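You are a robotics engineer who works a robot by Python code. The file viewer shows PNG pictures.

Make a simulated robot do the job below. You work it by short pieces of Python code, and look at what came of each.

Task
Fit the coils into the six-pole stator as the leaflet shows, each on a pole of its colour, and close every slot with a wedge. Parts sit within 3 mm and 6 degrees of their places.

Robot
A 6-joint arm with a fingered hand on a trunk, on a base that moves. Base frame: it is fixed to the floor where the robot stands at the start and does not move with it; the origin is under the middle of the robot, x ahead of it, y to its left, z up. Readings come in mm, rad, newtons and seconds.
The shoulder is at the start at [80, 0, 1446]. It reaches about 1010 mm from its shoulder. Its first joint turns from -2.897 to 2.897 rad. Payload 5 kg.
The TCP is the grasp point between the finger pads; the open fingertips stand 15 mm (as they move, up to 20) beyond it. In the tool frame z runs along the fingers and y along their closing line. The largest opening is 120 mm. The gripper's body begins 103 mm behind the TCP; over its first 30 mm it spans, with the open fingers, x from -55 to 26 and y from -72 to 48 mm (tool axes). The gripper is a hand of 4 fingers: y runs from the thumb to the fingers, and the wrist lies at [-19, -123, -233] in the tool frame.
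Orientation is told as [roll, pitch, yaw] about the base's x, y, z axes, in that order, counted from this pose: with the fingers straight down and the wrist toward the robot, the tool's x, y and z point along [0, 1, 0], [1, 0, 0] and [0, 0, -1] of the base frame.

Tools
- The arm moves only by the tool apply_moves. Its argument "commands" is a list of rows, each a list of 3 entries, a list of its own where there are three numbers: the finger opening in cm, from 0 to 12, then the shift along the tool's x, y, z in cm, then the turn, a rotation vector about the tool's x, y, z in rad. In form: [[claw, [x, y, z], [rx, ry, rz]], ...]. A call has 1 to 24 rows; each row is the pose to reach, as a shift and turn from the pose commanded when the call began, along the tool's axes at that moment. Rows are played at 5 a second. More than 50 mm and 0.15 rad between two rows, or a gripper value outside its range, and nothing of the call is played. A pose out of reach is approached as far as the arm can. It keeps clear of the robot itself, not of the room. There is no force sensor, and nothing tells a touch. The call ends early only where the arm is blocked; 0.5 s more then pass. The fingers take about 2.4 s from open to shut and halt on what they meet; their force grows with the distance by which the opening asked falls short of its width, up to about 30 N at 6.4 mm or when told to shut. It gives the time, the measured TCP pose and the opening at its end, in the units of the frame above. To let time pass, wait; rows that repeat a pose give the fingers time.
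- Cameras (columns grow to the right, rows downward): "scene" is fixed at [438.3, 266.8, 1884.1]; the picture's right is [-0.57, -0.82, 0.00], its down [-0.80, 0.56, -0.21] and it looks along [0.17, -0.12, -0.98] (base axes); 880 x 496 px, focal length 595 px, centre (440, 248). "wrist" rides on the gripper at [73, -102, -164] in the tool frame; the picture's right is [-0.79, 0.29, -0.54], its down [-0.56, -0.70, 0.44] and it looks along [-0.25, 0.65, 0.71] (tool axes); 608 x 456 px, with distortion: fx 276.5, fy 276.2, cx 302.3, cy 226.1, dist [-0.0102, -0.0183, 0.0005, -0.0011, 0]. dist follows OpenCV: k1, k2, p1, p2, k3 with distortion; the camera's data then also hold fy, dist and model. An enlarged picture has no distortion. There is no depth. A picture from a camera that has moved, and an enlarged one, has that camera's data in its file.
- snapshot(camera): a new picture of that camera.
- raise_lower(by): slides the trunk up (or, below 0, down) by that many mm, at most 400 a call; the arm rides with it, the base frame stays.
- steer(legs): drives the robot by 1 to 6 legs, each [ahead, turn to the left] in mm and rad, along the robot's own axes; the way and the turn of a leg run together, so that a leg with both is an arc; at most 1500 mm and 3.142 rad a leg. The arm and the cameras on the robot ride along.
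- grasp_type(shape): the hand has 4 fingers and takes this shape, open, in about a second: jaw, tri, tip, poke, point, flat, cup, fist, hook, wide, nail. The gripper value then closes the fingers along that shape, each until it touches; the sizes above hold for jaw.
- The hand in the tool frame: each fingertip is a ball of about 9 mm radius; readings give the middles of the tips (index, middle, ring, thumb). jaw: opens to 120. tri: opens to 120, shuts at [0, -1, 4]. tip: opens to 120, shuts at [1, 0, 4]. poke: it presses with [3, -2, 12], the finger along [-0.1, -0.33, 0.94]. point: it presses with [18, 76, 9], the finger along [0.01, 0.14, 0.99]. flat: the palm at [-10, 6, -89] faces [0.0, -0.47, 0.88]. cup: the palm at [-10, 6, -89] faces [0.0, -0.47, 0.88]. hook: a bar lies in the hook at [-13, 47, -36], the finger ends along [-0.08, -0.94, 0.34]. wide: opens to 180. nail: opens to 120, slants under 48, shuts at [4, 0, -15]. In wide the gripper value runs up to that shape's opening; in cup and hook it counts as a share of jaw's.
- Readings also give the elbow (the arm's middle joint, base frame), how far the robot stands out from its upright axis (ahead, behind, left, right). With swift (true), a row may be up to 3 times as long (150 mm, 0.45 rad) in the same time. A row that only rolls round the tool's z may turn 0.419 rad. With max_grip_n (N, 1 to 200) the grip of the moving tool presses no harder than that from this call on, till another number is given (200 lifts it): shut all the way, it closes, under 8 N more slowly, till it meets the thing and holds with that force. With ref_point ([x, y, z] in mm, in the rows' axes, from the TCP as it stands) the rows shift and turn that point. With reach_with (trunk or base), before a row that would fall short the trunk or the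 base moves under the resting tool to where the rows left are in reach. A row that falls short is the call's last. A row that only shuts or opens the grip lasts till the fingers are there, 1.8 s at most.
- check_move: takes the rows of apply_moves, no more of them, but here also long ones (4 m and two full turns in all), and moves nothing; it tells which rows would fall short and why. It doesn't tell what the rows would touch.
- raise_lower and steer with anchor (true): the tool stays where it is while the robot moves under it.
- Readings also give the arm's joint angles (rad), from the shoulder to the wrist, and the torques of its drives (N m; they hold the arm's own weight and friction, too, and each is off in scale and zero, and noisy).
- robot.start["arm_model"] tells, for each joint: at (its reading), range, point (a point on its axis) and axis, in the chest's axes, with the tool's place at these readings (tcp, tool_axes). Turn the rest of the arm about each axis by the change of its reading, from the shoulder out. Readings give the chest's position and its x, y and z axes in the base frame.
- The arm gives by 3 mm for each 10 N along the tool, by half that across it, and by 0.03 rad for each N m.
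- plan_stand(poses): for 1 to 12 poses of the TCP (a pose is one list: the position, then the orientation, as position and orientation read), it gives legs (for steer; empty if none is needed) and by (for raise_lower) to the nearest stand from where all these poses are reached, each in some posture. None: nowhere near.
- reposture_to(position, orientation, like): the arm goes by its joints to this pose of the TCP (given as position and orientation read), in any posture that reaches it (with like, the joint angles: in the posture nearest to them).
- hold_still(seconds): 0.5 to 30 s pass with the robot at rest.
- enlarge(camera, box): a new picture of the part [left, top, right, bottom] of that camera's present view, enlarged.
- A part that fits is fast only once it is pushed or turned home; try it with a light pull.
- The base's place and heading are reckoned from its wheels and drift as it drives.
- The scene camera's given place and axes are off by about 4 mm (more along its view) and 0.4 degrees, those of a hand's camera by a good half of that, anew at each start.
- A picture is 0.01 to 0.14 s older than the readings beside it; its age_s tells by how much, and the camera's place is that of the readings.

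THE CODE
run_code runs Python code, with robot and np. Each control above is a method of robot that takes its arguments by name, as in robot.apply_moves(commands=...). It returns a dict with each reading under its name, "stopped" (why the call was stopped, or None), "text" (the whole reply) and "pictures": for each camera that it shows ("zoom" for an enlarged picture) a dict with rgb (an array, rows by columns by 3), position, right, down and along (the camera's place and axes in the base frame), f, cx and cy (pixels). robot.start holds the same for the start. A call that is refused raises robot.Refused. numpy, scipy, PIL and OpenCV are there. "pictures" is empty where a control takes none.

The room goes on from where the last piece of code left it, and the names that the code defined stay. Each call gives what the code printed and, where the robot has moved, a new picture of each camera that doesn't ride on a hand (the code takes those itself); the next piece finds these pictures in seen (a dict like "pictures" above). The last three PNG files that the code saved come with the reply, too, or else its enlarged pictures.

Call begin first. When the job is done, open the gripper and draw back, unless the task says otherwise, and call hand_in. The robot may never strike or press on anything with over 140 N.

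Request:
begin()

```text
The code runs in /workdir/runs/start0.
t: 0.0
position: [599.5, -249.8, 1111.3]
orientation: [0.0, 0.001, 0.0]
opening: 119.6
shape: jaw
fingertips: [[7.9, 69.3, 3.6], [-13.9, 69.3, 4.9], [-36.1, 68.4, 0.6], [-0.4, -68.7, 1.9]]
joint angles: [0.597, 0.504, 0.0, 1.939, 0.361, -1.866, -0.387]
joint torques: [-0.45, 21.05, -0.17, 7.44, 0.65, 1.26, 0.27]
elbow: [271.0, -131.3, 1111.1]
trunk travel left (down, up): [-725.0, 115.0]
robot x, y, heading: [-3.7, 1.1, -0.003]
stands out: [691.0, 296.0, 338.0, 338.0]
chest position: [-0.7, -0.1, 1445.4]
chest axes: [[1.0, 0.0, -0.0001], [0.0, 1.0, 0.0001], [0.0001, -0.0001, 1.0]]
at 0 s; pictures: scene
```

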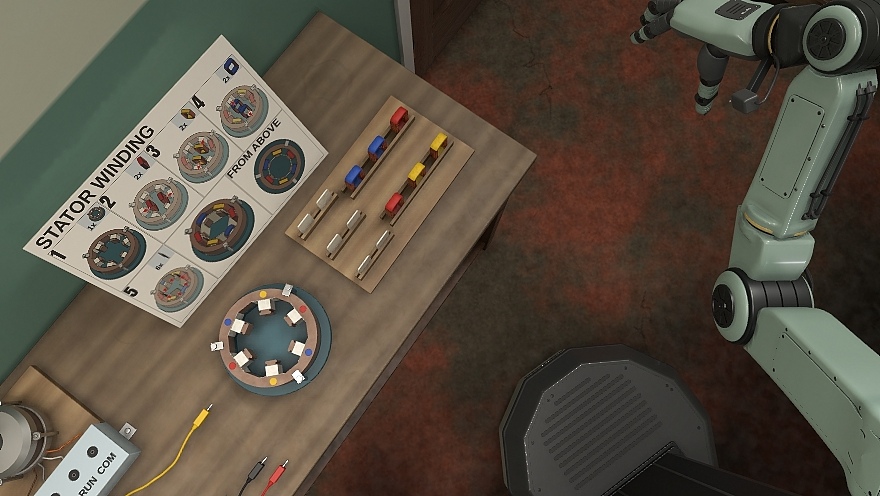

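```python
import numpy as np, cv2, json
from PIL import Image
print({k:v for k,v in robot.start.items() if k not in('pictures',)})
def save(p,name):
    Image.fromarray(np.asarray(p['rgb']).astype(np.uint8)).save(name)
Z={}
for n,b in [('leaf',[20,30,340,330]),('stator',[200,270,350,410]),('tray',[275,85,485,300])]:
    r=robot.enlarge(camera='scene',box=b)
    Z[n]=r['pictures']['zoom']
    save(Z[n],n+'.png'); print(Z[n]['rgb'].shape,{k:v for k,v in Z[n].items() if k!='rgb'})
```

```text
{'stopped': None, 'text': 't: 0.0\nposition: [599.5, -249.8, 1111.3]\norientation: [0.0, 0.001, 0.0]\nopening: 119.6\nshape: jaw\nfingertips: [[7.9, 69.3, 3.6], [-13.9, 69.3, 4.9], [-36.1, 68.4, 0.6], [-0.4, -68.7, 1.9]]\njoint angles: [0.597, 0.504, 0.0, 1.939, 0.361, -1.866, -0.387]\njoint torques: [-0.45, 21.05, -0.17, 7.44, 0.65, 1.26, 0.27]\nelbow: [271.0, -131.3, 1111.1]\ntrunk travel left (down, up): [-725.0, 115.0]\nrobot x, y, heading: [-3.7, 1.1, -0.003]\nstands out: [691.0, 296.0, 338.0, 338.0]\nchest position: [-0.7, -0.1, 1445.4]\nchest axes: [[1.0, 0.0, -0.0001], [0.0, 1.0, 0.0001], [0.0001, -0.0001, 1.0]]', 't': 0.0, 'position': [599.5, -249.8, 1111.3], 'orientation': [0.0, 0.001, 0.0], 'opening': 119.6, 'shape': 'jaw', 'fingertips': [[7.9, 69.3, 3.6], [-13.9, 69.3, 4.9], [-36.1, 68.4, 0.6], [-0.4, -68.7, 1.9]], 'joint angles': [0.597, 0.504, 0.0, 1.939, 0.361, -1.866, -0.387], 'joint torques': [-0.45, 21.05, -0.17, 7.44, 0.65, 1.26, 0.27], 'elbow': [271.0, -131.3, 1111.1], 'trunk travel left (down, up)': [-725.0, 115.0], 'robot x, y, heading': [-3.7, 1.1, -0.003], 'stands out': [691.0, 296.0, 338.0, 338.0], 'chest position': [-0.7, -0.1, 1445.4], 'chest axes': [[1.0, 0.0, -0.0001], [0.0, 1.0, 0.0001], [0.0001, -0.0001, 1.0]], 'arm_model': {'at': [0.59603, 0.50405, 0.0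, 1.93924, 0.36093, -1.86646, -0.38711], 'range': [[-2.86234, 2.86234], [-1.15192, 2.16421], [0.0, 0.0], [0.03491, 2.56563], [-2.86234, 2.86234], [-2.00713, 2.00713], [-3.00197, 3.00197]], 'point': [[79.9, 0.1, 105.1], [79.9, 0.1, 0.1], [128.7, -33.0, -106.9], [270.7, -129.3, -337.7], [353.1, -185.2, -279.3], [476.0, -268.6, -102.2], [518.1, -268.6, -158.1]], 'axis': [[0.0001, -0.0001, -1.0], [-0.5614, -0.8275, 0.0], [0.0, 0.0, 0.0], [-0.5614, -0.8275, 0.0], [0.532, -0.3609, 0.766], [-0.3014, -0.9261, -0.227], [0.6019, -0.0002, -0.7986]], 'slides': [False, False, False, False, False, False, False], 'tcp': [599.0, -249.2, -335.2], 'tool_axes': [[-0.0001, 1.0, -0.0003], [1.0, 0.0001, 0.0001], [0.0001, -0.0003, -1.0]]}}
(496, 880, 3) {'position': array([ 438.3,  266.8, 1884.1]), 'right': array([-0.5687, -0.8225,  0.    ]), 'down': array([-0.8049,  0.5566, -0.2057]), 'along': array([ 0.1692, -0.117 , -0.9786]), 'f': 983.3, 'cx': 727.5, 'cy': 360.4, 'age_s': 0.067}
(496, 880, 3) {'position': array([ 438.3,  266.8, 1884.1]), 'right': array([-0.5687, -0.8225,  0.    ]), 'down': array([-0.8049,  0.5566, -0.2057]), 'along': array([ 0.1692, -0.117 , -0.9786]), 'f': 2107.0, 'cx': 1024.6, 'cy': -77.9, 'age_s': 0.067}
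(496, 880, 3) {'position': array([ 438.3,  266.8, 1884.1]), 'right': array([-0.5687, -0.8225,  0.    ]), 'down': array([-0.8049,  0.5566, -0.2057]), 'along': array([ 0.1692, -0.117 , -0.9786]), 'f': 1372.0, 'cx': 578.4, 'cy': 376.0, 'age_s': 0.067}
at 0 s; pictures: leaf.png, stator.png, tray.png
```

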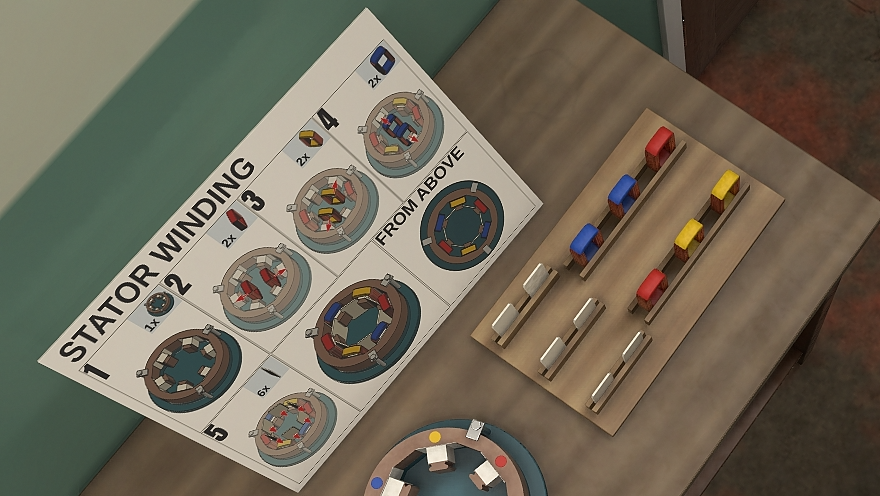

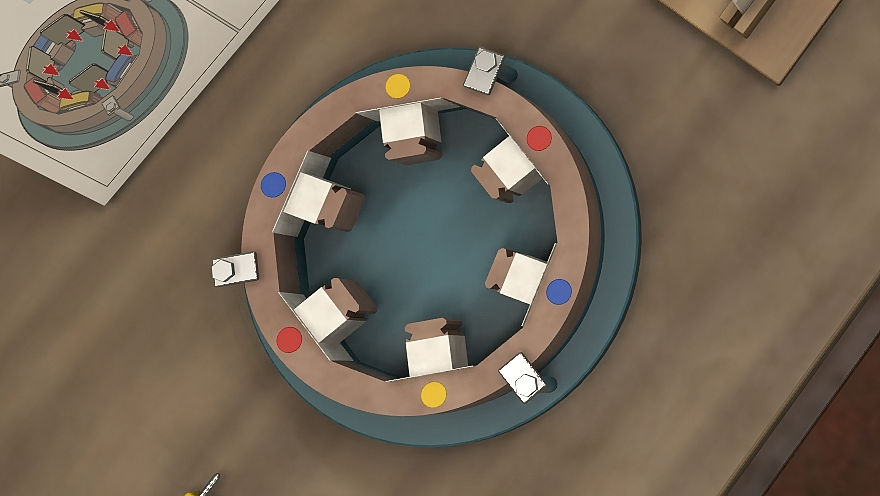

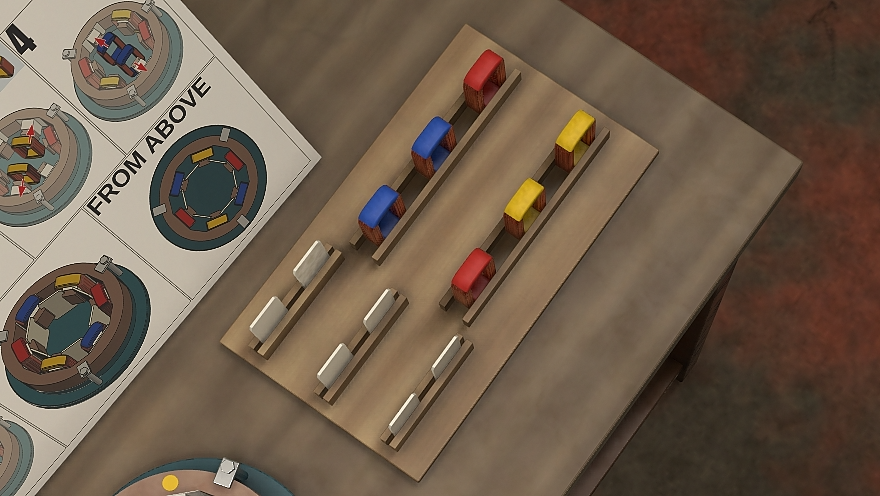

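```python
def zoom(b,cam='scene'):
    return robot.enlarge(camera=cam,box=b)['pictures']['zoom']
def rot(img,ang,sc=1.0,size=(1000,1000)):
    h,w=img.shape[:2]
    M=cv2.getRotationMatrix2D((w/2,h/2),ang,sc); M[0,2]+=size[0]/2-w/2; M[1,2]+=size[1]/2-h/2
    return cv2.warpAffine(img,M,size,flags=cv2.INTER_CUBIC)
L={}
for n,c in [('s1',(110,245)),('s2',(158,197)),('s3',(198,150)),('s4',(242,102)),('s5',(175,283)),('s6',(220,230)),('s7',(278,165))]:
    L[n]=zoom([c[0]-73,c[1]-42,c[0]+73,c[1]+42])
def tile(ns,name):
    ims=[rot(np.ascontiguousarray(L[n]['rgb']).astype(np.uint8),-47,1.4,(800,800)) for n in ns]
    Image.fromarray(np.hstack(ims)).save(name)
tile(['s2','s3'],'a.png');tile(['s4','s5'],'b.png');tile(['s6','s7'],'c.png')
```

```text
at 0 s; pictures: a.png, b.png, c.png
```

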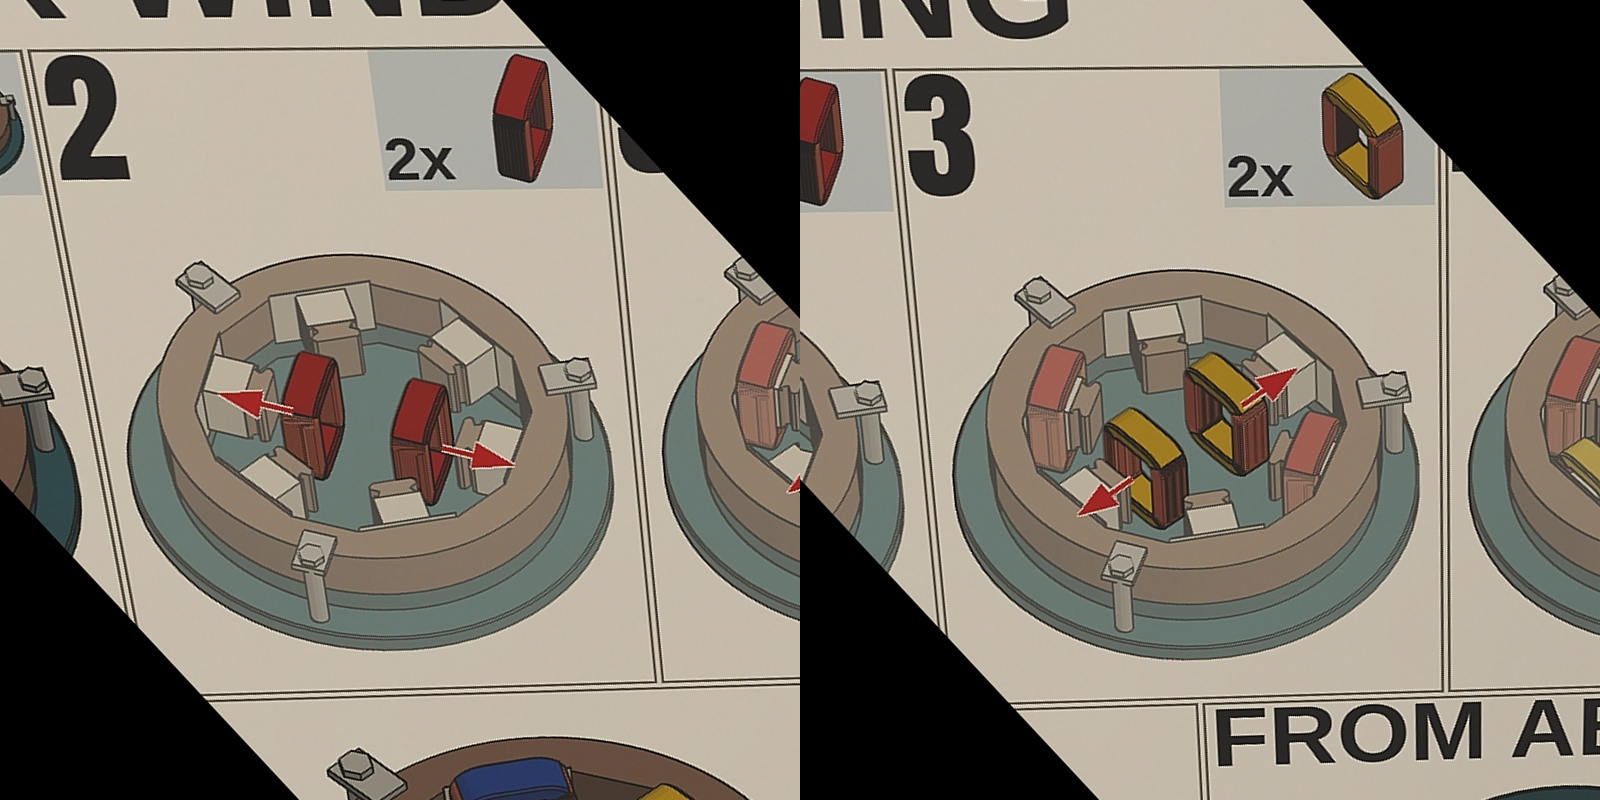

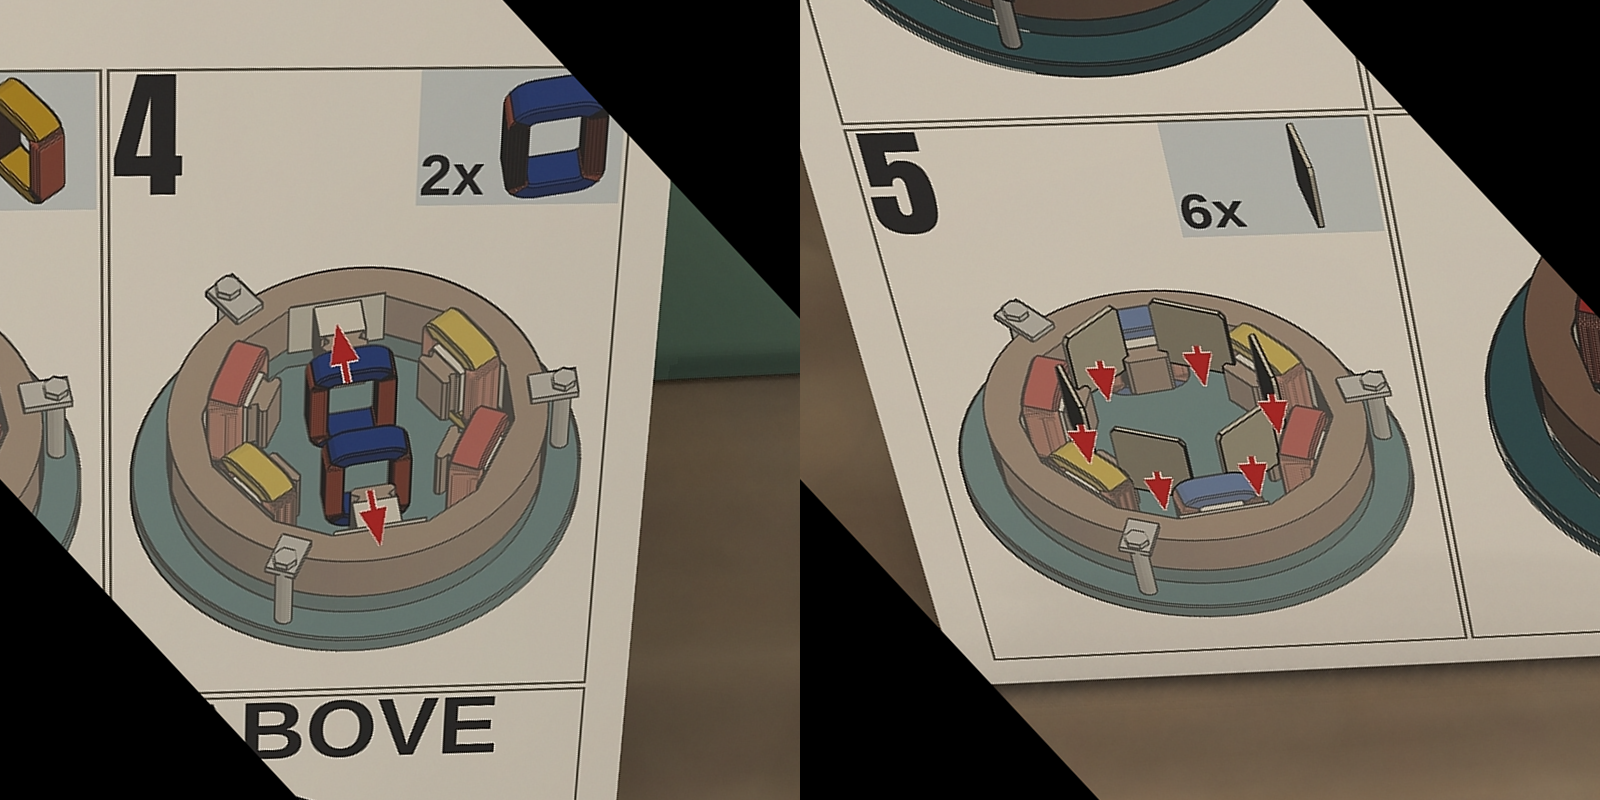

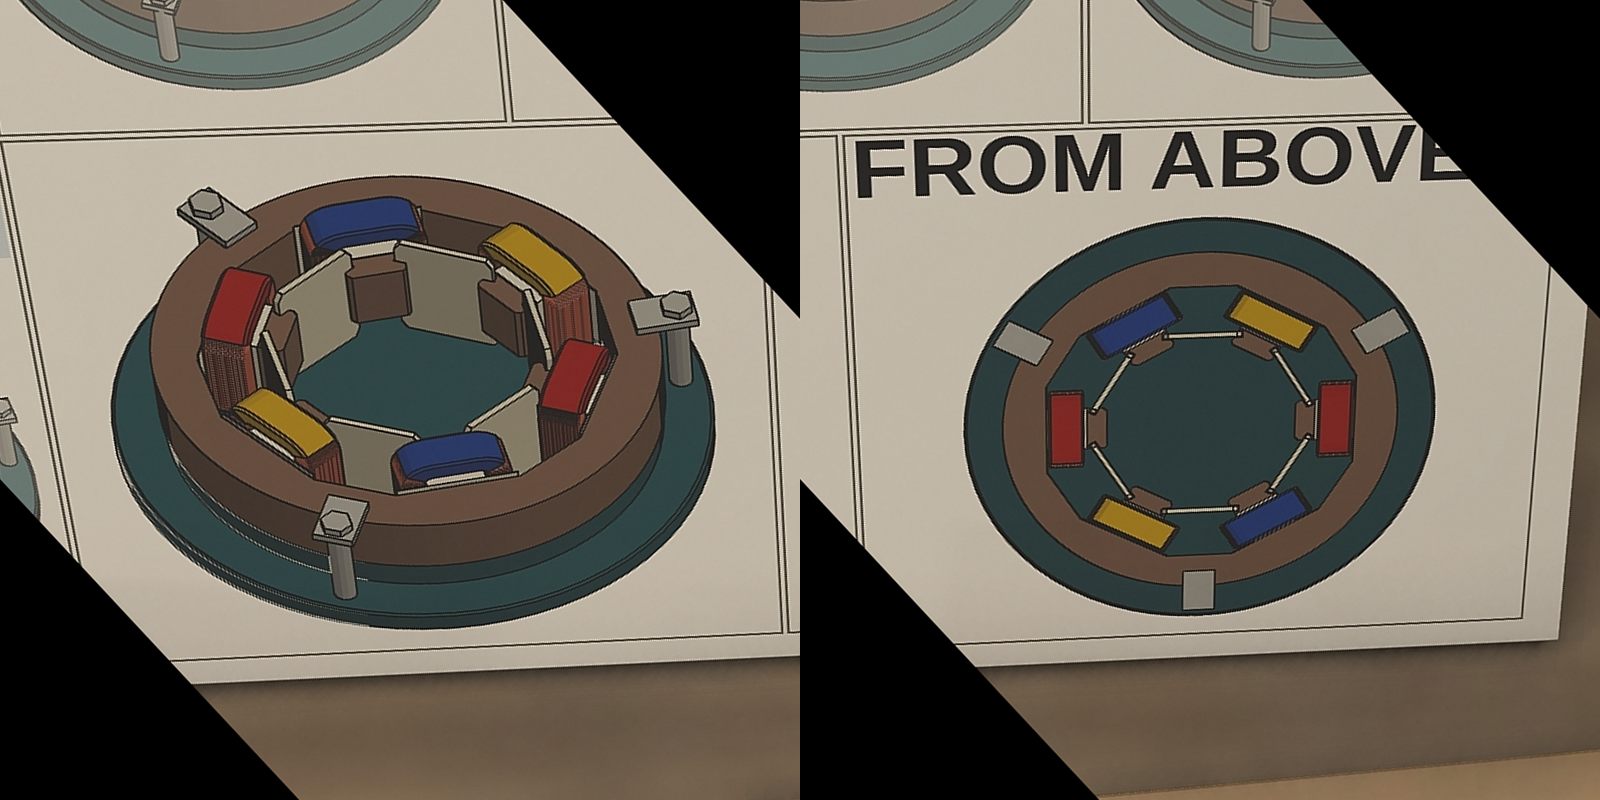

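```python
from scipy.spatial.transform import Rotation as Rot
R0=np.array([[0,1,0],[1,0,0],[0,0,-1.]]).T
def Rof(o): return Rot.from_euler('xyz',o).as_matrix()@R0
def oof(R): return Rot.from_matrix(R@R0.T).as_euler('xyz')
def ray(p,u,v):
    x=(u-p['cx'])/p['f']; y=(v-p['cy'])/p.get('fy',p['f'])
    if p.get('dist') is not None:
        q=cv2.undistortPoints(np.array([[[x,y]]],float),np.eye(3),np.array(p['dist'],float))[0,0]; x,y=q
    d=np.array(p['along'])+x*np.array(p['right'])+y*np.array(p['down'])
    return np.array(p['position'],float),d/np.linalg.norm(d)
def onz(p,u,v,z):
    o,d=ray(p,u,v); return o+d*(z-o[2])/d[2]
def proj(p,P):
    P=np.atleast_2d(P)-np.array(p['position'])
    x=P@p['right']/(P@p['along']); y=P@p['down']/(P@p['along'])
    if p.get('dist') is not None:
        k1,k2,p1,p2,k3=p['dist']; r2=x*x+y*y; s=1+k1*r2+k2*r2*r2+k3*r2**3
        x,y=x*s+2*p1*x*y+p2*(r2+2*x*x), y*s+p1*(r2+2*y*y)+2*p2*x*y
    return np.stack([p['cx']+p['f']*x,p['cy']+p.get('fy',p['f'])*y],1)
def tri(obs):
    A=np.zeros((3,3));b=np.zeros(3)
    for p,u,v in obs:
        o,d=ray(p,u,v);M=np.eye(3)-np.outer(d,d);A+=M;b+=M@o
    X=np.linalg.solve(A,b)
    return X,[np.round(proj(p,X)[0]-[u,v],1) for p,u,v in obs]
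r=robot.snapshot(camera='wrist'); w0=r['pictures']['wrist']; save(w0,'w.png')
print({k:v for k,v in w0.items() if k!='rgb'}); print(r['text'])
S0=robot.start['pictures']['scene']
for z in (700,750,800,850,900):
    print(z,onz(S0,268,338,z).round(),onz(S0,380,195,z).round(),onz(S0,537,156,z).round(),onz(S0,295,495,z).round())
```

```text
{'position': array([ 497.1, -176.1, 1275.3]), 'right': array([ 0.2893, -0.7889,  0.5422]), 'down': array([-0.6998, -0.5607, -0.4426]), 'along': array([ 0.6532, -0.2514, -0.7143]), 'f': 276.5, 'cx': 302.3, 'cy': 226.1, 'fy': 276.2, 'dist': array([-0.0102, -0.0183,  0.0005, -0.0011,  0.    ]), 'model': 'radial', 'age_s': 0.027}
taken
700 [687. 507. 700.] [806. 164. 700.] [ 690. -155.  700.] [409. 617. 700.]
750 [676. 497. 750.] [791. 168. 750.] [ 679. -137.  750.] [410. 602. 750.]
800 [666. 487. 800.] [775. 172. 800.] [ 668. -119.  800.] [411. 587. 800.]
850 [655. 477. 850.] [760. 177. 850.] [ 658. -102.  850.] [413. 573. 850.]
900 [645. 467. 900.] [744. 181. 900.] [647. -84. 900.] [414. 558. 900.]
at 0 s; pictures: w.png
```

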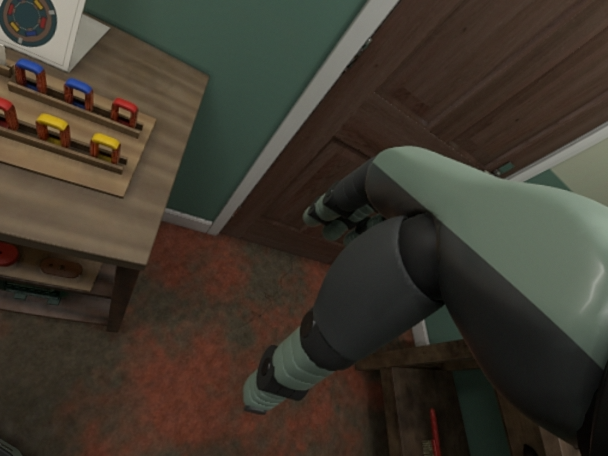

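```python
print(tri([(S0,537,156),(w0,146,264)]))
print(tri([(S0,320,11),(w0,209,76)]))
print(tri([(S0,474,150),(w0,123,196)]))
print(tri([(S0,400,115),(w0,125,104)]))
print(tri([(S0,439,141),(w0,106,140)]))
print(tri([(S0,354,174),(w0,30,66)]))
print(tri([(S0,328,154),(w0,69,70)]))
```

```text
(array([ 671.23298956, -122.69465621,  791.99115999]), [array([-0.1, -0.6]), array([-0.6,  0.5])])
(array([1168.69432169,   57.07904083,  803.89761209]), [array([ 0.2, -1.1]), array([-0.8,  0.2])])
(array([746.73093538, -25.81376548, 804.17585658]), [array([-0. , -0.3]), array([-0.3,  0.2])])
(array([860.93706639,  63.650793  , 868.89258511]), [array([-0. , -0.5]), array([-0.5,  0.2])])
(array([779.60772858,  33.11564717, 865.74806902]), [array([-0. , -0.4]), array([-0.4,  0.2])])
(array([814.7888993 , 194.57853205, 865.51948336]), [array([-0.1, -0.4]), array([-0.4,  0.2])])
(array([900.67481811, 208.25034477, 808.51894718]), [array([-0.3, -1.9]), array([-2. ,  0.7])])
at 0 s; pictures: none, as the robot has not moved
```

```python
REF={}
for n,c in [('stA',(268,312)),('stB',(268,368)),('coilA',(400,135)),('coilB',(385,190)),('wed',(345,237))]:
    REF[n]=zoom([c[0]-73,c[1]-41,c[0]+73,c[1]+41])
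def up(p,s=2): return cv2.resize(np.ascontiguousarray(p['rgb']).astype(np.uint8),None,fx=s,fy=s,interpolation=cv2.INTER_CUBIC)
for n in ('stA','coilB','wed'): Image.fromarray(up(REF[n])).save(n+'.png')
for uv in [(328,154),(181,327)]: print(onz(S0,*uv,800))
for z in (900,1000,1050,1100): print(z,onz(S0,222,35,z),onz(S0,23,248,z),np.linalg.norm(onz(S0,222,35,z)-onz(S0,23,248,z)))
for z in (150,250,350): print(onz(S0,499,430,z),onz(S0,590,345,z),onz(S0,525,375,z))
```

```text
[900.69426717 209.41879746 800.        ]
[772.34149522 606.44039055 800.        ]
900 [1162.52130999  250.65182316  900.        ] [1009.46110023  729.11578525  900.        ] 502.34966988244236
1000 [1088.92906225  252.29273128 1000.        ] [ 951.42217124  682.13724798 1000.        ] 451.30306182610235
1050 [1052.13293838  253.11318534 1050.        ] [ 922.40270674  658.64797935 1050.        ] 425.77975779793223
1100 [1015.33681451  253.9336394  1100.        ] [ 893.38324224  635.15871071 1100.        ] 400.25645376976223
[215.95088536 219.74943117 150.        ] [ 257.50209479 -133.54582018  150.        ] [295.89112226  70.59232189 150.        ]
[228.77304756 222.46268697 250.        ] [ 267.92813165 -110.45915735  250.        ] [304.10338671  81.90699107 250.        ]
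[241.59520975 225.17594277 350.        ] [278.35416851 -87.37249452 350.        ] [312.31565115  93.22166024 350.        ]
at 0 s; pictures: stA.png, coilB.png, wed.png
```

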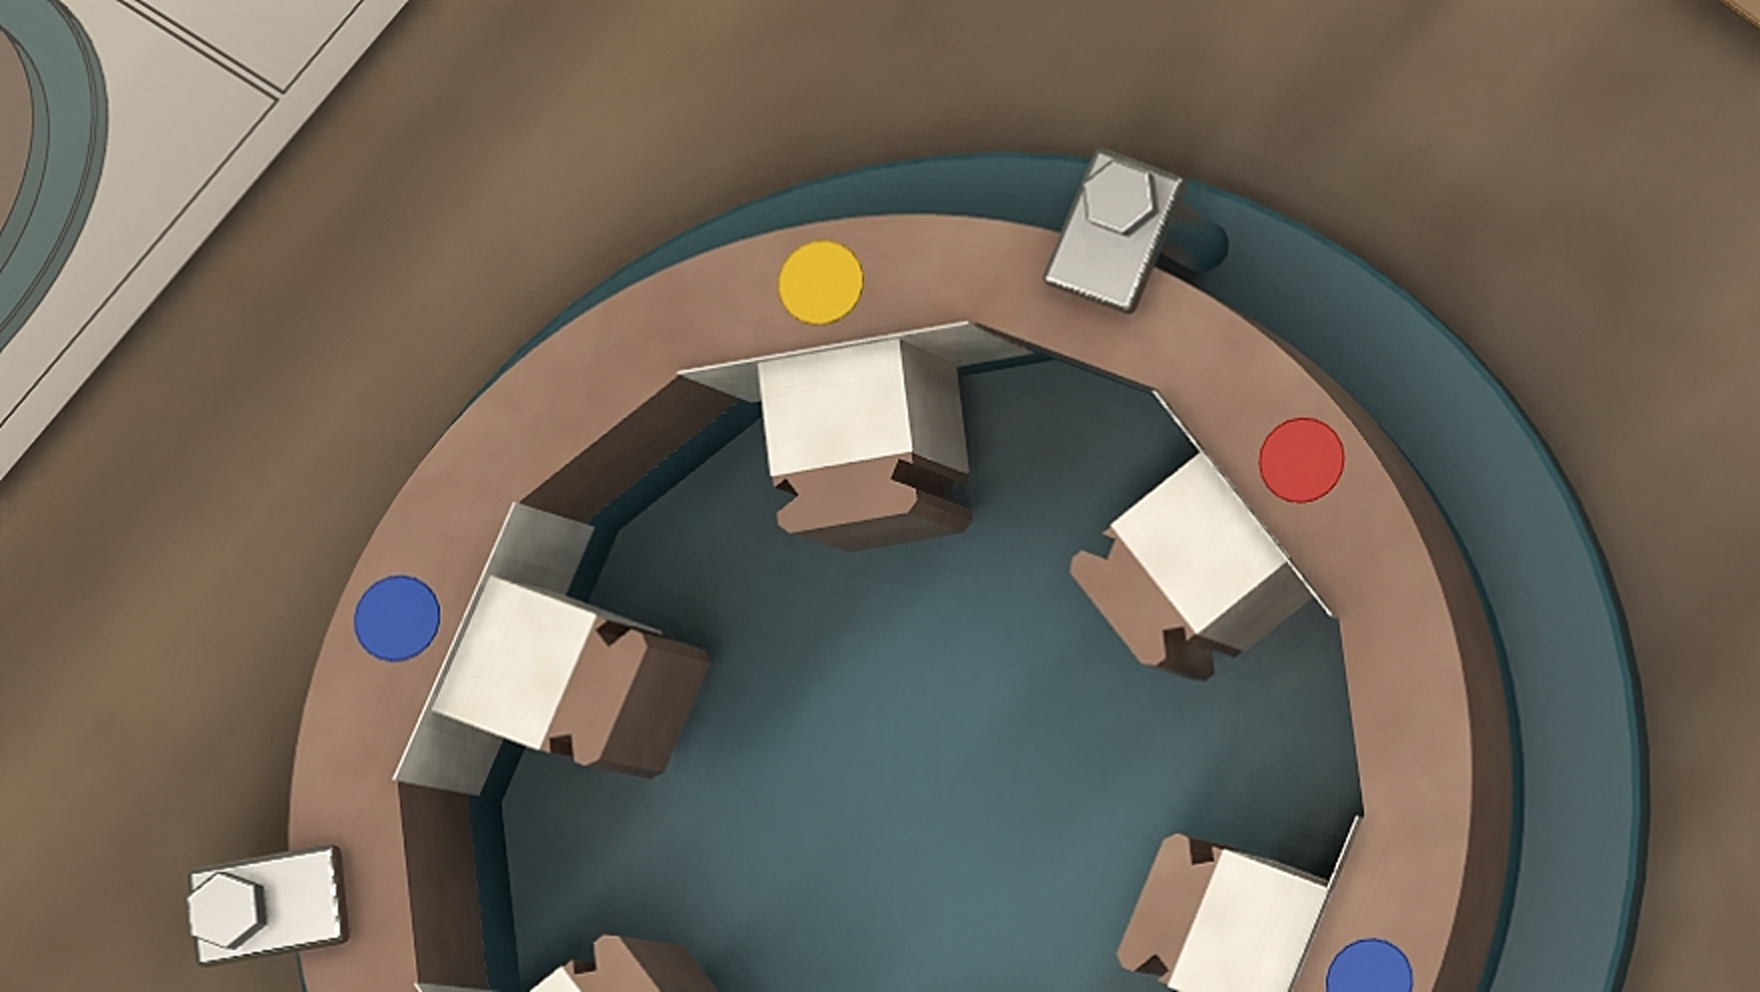

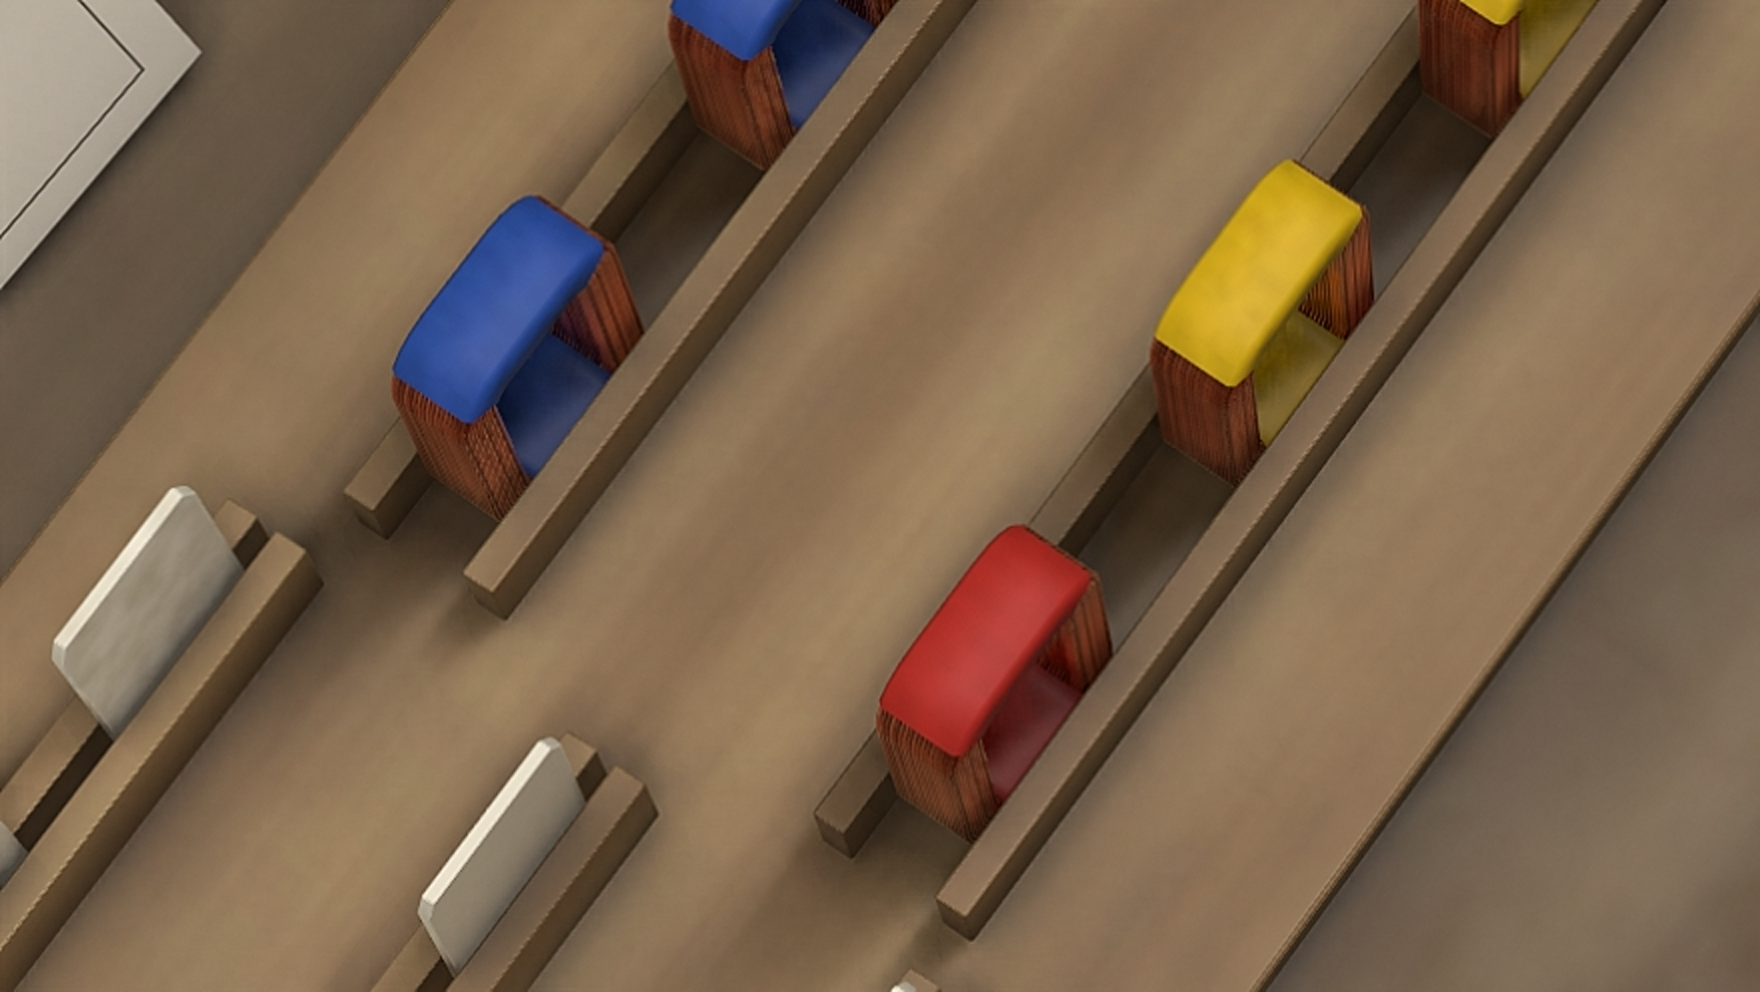

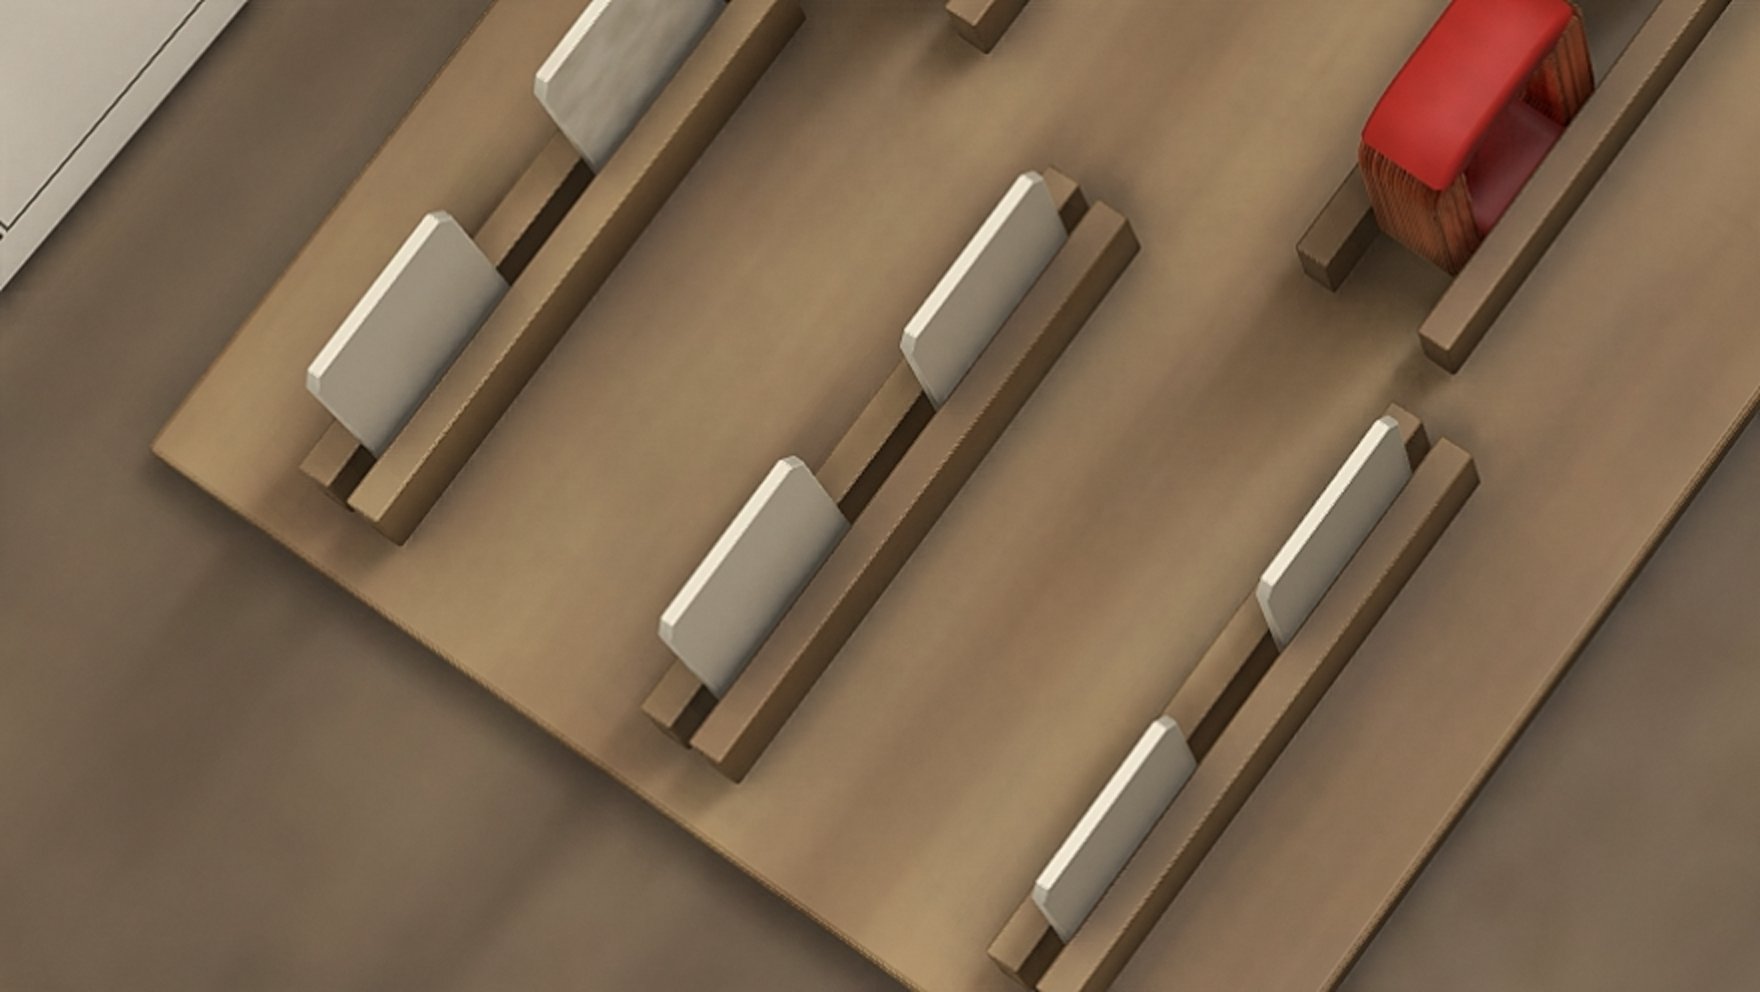

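```python
from scipy.optimize import least_squares
AM=robot.start['arm_model']
JI=[0,1,3,4,5,6]
def fk(q):
    T=np.eye(4); pts=[]
    for i in range(7):
        a=np.array(AM['axis'][i],float); p=np.array(AM['point'][i],float)
        pts.append(T[:3,:3]@p+T[:3,3])
        if np.linalg.norm(a)<.5: continue
        R=Rot.from_rotvec(a/np.linalg.norm(a)*(q[i]-AM['at'][i])).as_matrix()
        M=np.eye(4);M[:3,:3]=R;M[:3,3]=p-R@p
        T=T@M
    return T[:3,:3]@np.array(AM['tcp'])+T[:3,3], T[:3,:3]@np.array(AM['tool_axes']).T, pts
RG=np.array(AM['range'])
def ik(P,R,q0):
    def f(x):
        q=np.zeros(7);q[JI]=x
        p,r,_=fk(q); return np.r_[p-P,200*Rot.from_matrix(r@R.T).as_rotvec()]
    s=least_squares(f,np.array(q0)[JI],method='lm')
    q=np.zeros(7);q[JI]=s.x
    return q,np.linalg.norm(s.fun)
# stand in table axes: robot looks along table normal
for ahead,left,zc in [(595,144,1446),(595,144,1540),(560,100,1500),(560,0,1500)]:
    print('---',ahead,left,zc)
    for sg in (1,-1):
        q=np.array(AM['at'])
        for yw in range(0,181,30):
            q,e=ik(np.array([ahead,left,860-zc]),Rof([0,0,np.radians(sg*yw)]),q)
            print(sg*yw,q.round(2),round(e,1),'ok' if np.all((q>=RG[:,0]-1e-6)&(q<=RG[:,1]+1e-6)) else 'LIM',(fk(q)[2][3]+[0,0,zc]).round())
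```

```text
--- 595 144 1446
0 [-0.31  0.08  0.    1.74 -0.2  -1.21  0.32] 0.0 ok [ 149.   22. 1044.]
30 [-0.16  0.11  0.    1.71  0.23 -1.22 -0.38] 0.0 ok [ 163.   13. 1046.]
60 [-0.06  0.23  0.    1.55  0.53 -1.42 -0.97] 0.0 ok [ 211.    8. 1059.]
90 [-0.04  0.4   0.    1.31  0.65 -1.66 -1.46] 0.0 ok [ 273.    8. 1086.]
120 [-0.08  0.58  0.    1.01  0.6  -1.85 -1.92] 0.0 ok [ 334.   20. 1126.]
150 [-0.16  0.76  0.    0.68  0.42 -1.94 -2.41] 0.0 ok [ 384.   48. 1176.]
180 [-0.25  0.89  0.    0.41  0.16 -1.93 -2.88] 0.0 ok [ 411.   85. 1221.]
0 [-0.31  0.08  0.    1.74 -0.2  -1.21  0.32] 0.0 ok [ 149.   22. 1044.]
-30 [-0.44  0.16  0.    1.65 -0.52 -1.43  0.94] 0.0 ok [ 172.   44. 1050.]
-60 [-0.5   0.3   0.    1.45 -0.65 -1.71  1.44] 0.0 ok [ 218.   76. 1069.]
-90 [-0.49  0.48  0.    1.18 -0.6  -1.93  1.93] 0.0 ok [ 275.  105. 1102.]
-120 [-0.44  0.66  0.    0.87 -0.4  -2.04  2.44] 0.0 LIM [ 333.  118. 1148.]
-150 [-0.35  0.83  0.    0.54 -0.12 -2.01  2.95] 0.0 ok [ 386.  111. 1199.]
-180 [-0.25  0.89  0.    0.41  0.16 -1.93  3.4 ] 0.0 LIM [ 411.   85. 1221.]
--- 595 144 1540
0 [-0.31  0.08  0.    1.47 -0.23 -0.94  0.38] 0.0 ok [ 149.   22. 1138.]
30 [-0.16  0.11  0.    1.43  0.27 -0.95 -0.46] 0.0 ok [ 163.   13. 1140.]
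60 [-0.06  0.24  0.    1.26  0.58 -1.18 -1.12] 0.0 ok [ 214.    8. 1154.]
90 [-0.04  0.43  0.    0.97  0.65 -1.42 -1.64] 0.0 ok [ 286.    8. 1187.]
120 [-0.08  0.71  0.    0.47  0.58 -1.51 -2.15] 0.0 ok [ 374.   23. 1257.]
150 [-0.16  0.86  0.    0.21  0.39 -1.53 -2.57] 17.7 ok [ 410.   52. 1304.]
180 [-0.25  0.87  0.    0.21  0.15 -1.6  -2.93] 27.5 ok [ 406.   84. 1308.]
0 [-0.31  0.08  0.    1.47 -0.23 -0.94  0.38] 0.0 ok [ 149.   22. 1138.]
-30 [-0.44  0.16  0.    1.37 -0.56 -1.19  1.09] 0.0 ok [ 173.   44. 1144.]
-60 [-0.5   0.32  0.    1.15 -0.65 -1.48  1.62] 0.0 ok [ 224.   79. 1166.]
-90 [-0.49  0.54  0.    0.8  -0.56 -1.66  2.11] 0.0 ok [ 293.  115. 1210.]
-120 [-0.43  0.85  0.    0.21 -0.35 -1.58  2.62] 6.9 ok [ 380.  139. 1299.]
-150 [-0.35  0.87  0.    0.21 -0.11 -1.62  2.98] 23.6 ok [ 396.  114. 1307.]
-180 [-0.25  0.87  0.    0.21  0.15 -1.6   3.35] 27.5 LIM [ 406.   84. 1308.]
--- 560 100 1500
0 [-0.22 -0.04  0.    1.72 -0.15 -1.06  0.25] 0.0 ok [ 103.    5. 1092.]
30 [-0.06  0.01  0.    1.68  0.31 -1.11 -0.52] 0.0 ok [ 122.    2. 1093.]
60 [ 0.04  0.14  0.    1.52  0.58 -1.36 -1.12] 0.0 ok [ 174.   -3. 1102.]
90 [ 0.05  0.31  0.    1.29  0.65 -1.62 -1.59] 0.0 ok [ 239.   -7. 1123.]
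120 [-0.01  0.48  0.    1.02  0.57 -1.81 -2.04] 0.0 ok [3.020e+02 1.000e+00 1.157e+03]
150 [-0.09  0.63  0.    0.75  0.38 -1.91 -2.5 ] 0.0 ok [ 351.   25. 1195.]
180 [-0.2   0.72  0.    0.59  0.13 -1.94 -2.94] 0.0 ok [ 371.   58. 1219.]
0 [-0.22 -0.04  0.    1.72 -0.15 -1.06  0.25] 0.0 ok [ 103.    5. 1092.]
-30 [-0.38  0.03  0.    1.65 -0.51 -1.28  0.95] 0.0 ok [ 126.   18. 1094.]
-60 [-0.46  0.17  0.    1.48 -0.64 -1.59  1.47] 0.0 ok [ 175.   46. 1105.]
-90 [-0.45  0.34  0.    1.24 -0.6  -1.84  1.93] 0.0 ok [ 234.   75. 1129.]
-120 [-0.39  0.51  0.    0.96 -0.41 -1.98  2.42] 0.0 ok [ 295.   89. 1164.]
-150 [-0.3   0.66  0.    0.7  -0.15 -1.99  2.9 ] 0.0 ok [ 347.   83. 1201.]
-180 [-0.2   0.72  0.    0.59  0.13 -1.94  3.34] 0.0 LIM [ 371.   58. 1219.]
--- 560 0 1500
0 [ 0.05 -0.06  0.    1.75  0.04 -1.04 -0.06] 0.0 ok [ 9.500e+01 -1.000e+00  1.091e+03]
30 [ 0.2   0.03  0.    1.65  0.44 -1.2  -0.78] 0.0 ok [ 128.  -10. 1094.]
60 [ 0.26  0.17  0.    1.47  0.62 -1.48 -1.31] 0.0 ok [ 185.  -28. 1106.]
90 [ 0.24  0.35  0.    1.23  0.63 -1.72 -1.76] 0.0 ok [ 249.  -42. 1130.]
120 [ 0.17  0.51  0.    0.97  0.51 -1.88 -2.21] 0.0 ok [ 309.  -40. 1163.]
150 [ 0.07  0.63  0.    0.75  0.29 -1.97 -2.66] 0.0 ok [ 350.  -20. 1194.]
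180 [-0.03  0.66  0.    0.71  0.02 -2.01 -3.11] 0.0 LIM [ 359.    9. 1201.]
0 [ 0.05 -0.06  0.    1.75  0.04 -1.04 -0.06] 0.0 ok [ 9.500e+01 -1.000e+00  1.091e+03]
-30 [-0.12 -0.03  0.    1.72 -0.4  -1.18  0.7 ] 0.0 ok [ 104.    3. 1092.]
-60 [-0.24  0.08  0.    1.59 -0.62 -1.48  1.28] 0.0 ok [ 149.   17. 1097.]
-90 [-0.26  0.24  0.    1.38 -0.63 -1.77  1.75] 0.0 ok [ 211.   35. 1114.]
-120 [-0.22  0.41  0.    1.12 -0.5  -1.96  2.22] 0.0 ok [ 274.   43. 1143.]
-150 [-0.13  0.56  0.    0.87 -0.26 -2.03  2.71] 0.0 LIM [ 328.   34. 1177.]
-180 [-0.03  0.66  0.    0.71  0.02 -2.01  3.18] 0.0 LIM [ 359.    9. 1201.]
at 0 s; pictures: none, as the robot has not moved
```

```python
r=robot.raise_lower(by=50)
r=robot.steer(legs=[[0,0.77],[235,0],[0,-0.425]])
print(r['text'])
w=robot.snapshot(camera='wrist')['pictures']['wrist']; save(w,'w.png')
```

```text
t: 7.1
position: [818.0, 120.7, 1159.6]
orientation: [0.001, 0.0, 0.333]
opening: 119.8
shape: jaw
fingertips: [[7.9, 69.3, 3.6], [-13.9, 69.3, 4.9], [-36.1, 68.4, 0.6], [-0.4, -68.7, 1.9]]
joint angles: [0.597, 0.504, 0.0, 1.939, 0.361, -1.868, -0.387]
joint torques: [-0.62, 20.95, -0.37, 7.65, 0.56, 1.18, 0.23]
elbow: [470.9, 126.3, 1156.1]
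trunk travel left (down, up): [-774.0, 66.0]
robot x, y, heading: [170.1, 161.2, 0.33]
stands out: [691.0, 296.0, 338.0, 338.0]
chest position: [170.7, 160.9, 1495.3]
chest axes: [[0.9452, 0.3266, -0.0003], [-0.3266, 0.9452, -0.0003], [0.0002, 0.0004, 1.0]]
at 7 s; pictures: scene, w.png
```

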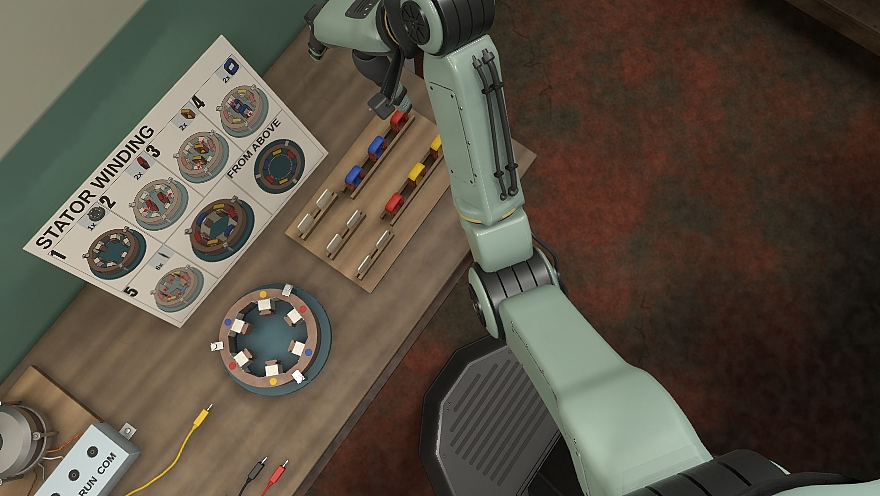

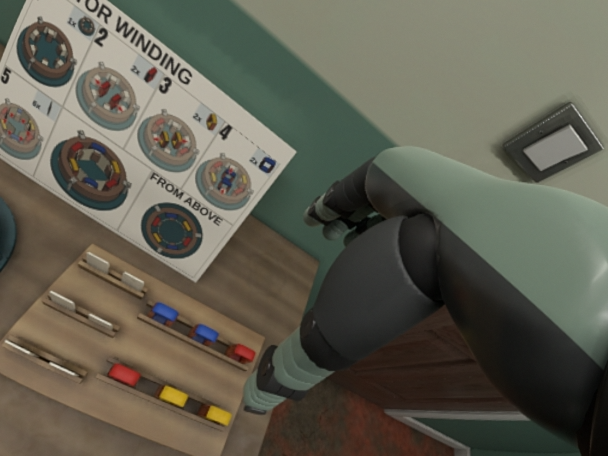

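```python
class St: pass
st=St(); st.r=r; st.P=np.array(r['position'],float); st.R=Rof(r['orientation']); st.claw=12.0
def meas(r=None):
    r=r or st.r
    return np.array(r['position'],float),Rof(r['orientation'])
def brief(r=None):
    r=r or st.r
    P,R=meas(r)
    print('t',r['t'],'pos',r['position'],'ori',r['orientation'],'open',r['opening'],'err',(P-st.P).round(1),(Rot.from_matrix(R@st.R.T).as_rotvec()).round(4),'stopped',r['stopped'])
def rows_to(way,step=25,astep=0.1):
    # way: list of (P,R,claw[,step])
    out=[];P0,Ra,c0=st.P,st.R,st.claw
    for w in way:
        P,R,c=w[:3]; s=w[3] if len(w)>3 else step
        P=P0 if P is None else np.array(P,float); R=Ra if R is None else R; c=c0 if c is None else c
        rv=Rot.from_matrix(Ra.T@R).as_rotvec()
        n=max(1,int(np.ceil(max(np.linalg.norm(P-P0)/s,np.linalg.norm(rv)/astep)-1e-9)))
        for i in range(1,n+1):
            out.append((P0+(P-P0)*i/n,Ra@Rot.from_rotvec(rv*i/n).as_matrix(),c))
        P0,Ra,c0=P,R,c
    return out
def enc(seq):
    return [[float(c),[float(x) for x in st.R.T@(P-st.P)/10],[float(x) for x in Rot.from_matrix(st.R.T@R).as_rotvec()]] for P,R,c in seq]
def play(seq,quiet=False,**kw):
    for i in range(0,len(seq),24):
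        ch=seq[i:i+24]
        r=robot.apply_moves(commands=enc(ch),**kw); st.r=r
        st.P,st.R,st.claw=ch[-1]
        P,R=meas(r)
        if r['stopped'] or np.linalg.norm(P-st.P)>8:
            print('!!',r['text']); st.P,st.R=P,R
            raise RuntimeError('move fell short')
    if not quiet: brief()
    return r
def go(P=None,R=None,claw=None,step=25,astep=0.1,quiet=False,**kw):
    return play(rows_to([(P,R,claw)],step,astep),quiet,**kw)
def Ry(deg): return Rof([0,0,np.radians(deg)])
def snap(cam='wrist'):
    p=robot.snapshot(camera=cam)['pictures'][cam]; p['r']=st.r; return p
go([640,230,1130],Ry(20))
print(st.r['text'])
r=robot.grasp_type(shape='tip'); st.r=r; print(r['text'])
go(claw=3.6); print(st.r['text'])
w=snap(); Image.fromarray(up(w)).save('w.png')
```

```text
t 9.5 pos [642.1, 228.7, 1128.9] ori [-0.001, -0.007, 0.347] open 119.8 err [ 2.1 -1.3 -1.1] [ 0.0014 -0.0069 -0.0021] stopped None
t: 9.5
position: [642.1, 228.7, 1128.9]
orientation: [-0.001, -0.007, 0.347]
opening: 119.8
shape: jaw
fingertips: [[7.9, 69.3, 3.6], [-13.9, 69.3, 4.9], [-36.1, 68.4, 0.6], [-0.4, -68.7, 1.9]]
joint angles: [0.396, 0.087, 0.0, 2.501, 0.264, -1.965, -0.23]
joint torques: [-0.17, 11.34, -0.19, 6.34, 0.5, 1.23, 0.3]
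elbow: [321.1, 182.0, 1093.4]
joints allow a turn about the tool's z of: [0.698, -0.175]
trunk travel left (down, up): [-774.0, 66.0]
robot x, y, heading: [170.1, 161.2, 0.33]
stands out: [559.0, 296.0, 338.0, 338.0]
chest position: [170.6, 161.2, 1495.1]
chest axes: [[0.9449, 0.3272, -0.0002], [-0.3272, 0.9449, 0.0002], [0.0003, -0.0001, 1.0]]
t: 10.4
position: [641.8, 228.6, 1129.1]
orientation: [0.001, -0.007, 0.345]
opening: 112.6
shape: tip
fingertips: [[1.6, 68.7, 2.8], [-12.3, -3.1, -49.9], [-33.0, -7.6, -62.4], [-0.4, -69.2, 2.6]]
joint angles: [0.396, 0.089, 0.0, 2.501, 0.264, -1.967, -0.229]
joint torques: [-0.56, 11.14, -0.21, 6.42, 0.43, 1.35, 0.23]
elbow: [321.1, 182.0, 1093.4]
trunk travel left (down, up): [-774.0, 66.0]
robot x, y, heading: [170.1, 161.2, 0.33]
stands out: [546.0, 296.0, 338.0, 338.0]
chest position: [169.8, 161.6, 1495.2]
chest axes: [[0.9449, 0.3273, 0.0001], [-0.3273, 0.9449, -0.0001], [-0.0002, 0.0, 1.0]]
t 12.9 pos [642.0, 228.6, 1128.9] ori [0.001, -0.007, 0.347] open 35.6 err [ 2.  -1.4 -1.1] [ 0.0033 -0.0062 -0.0021] stopped None
t: 12.9
position: [642.0, 228.6, 1128.9]
orientation: [0.001, -0.007, 0.347]
opening: 35.6
shape: tip
fingertips: [[1.0, 26.0, 3.6], [-10.5, -4.3, -55.5], [-33.3, -8.5, -64.6], [0.0, -27.6, 2.8]]
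joint angles: [0.398, 0.089, 0.0, 2.501, 0.265, -1.967, -0.229]
joint torques: [-0.47, 11.01, -0.17, 6.42, 0.39, 1.28, 0.26]
elbow: [321.1, 182.0, 1093.4]
joints allow a turn about the tool's z of: [0.698, -0.175]
trunk travel left (down, up): [-774.0, 66.0]
robot x, y, heading: [170.1, 161.2, 0.33]
stands out: [525.0, 296.0, 338.0, 338.0]
chest position: [170.1, 161.5, 1495.2]
chest axes: [[0.9449, 0.3273, 0.0], [-0.3273, 0.9449, 0.0], [0.0, 0.0, 1.0]]
at 13 s; pictures: scene, w.png
```

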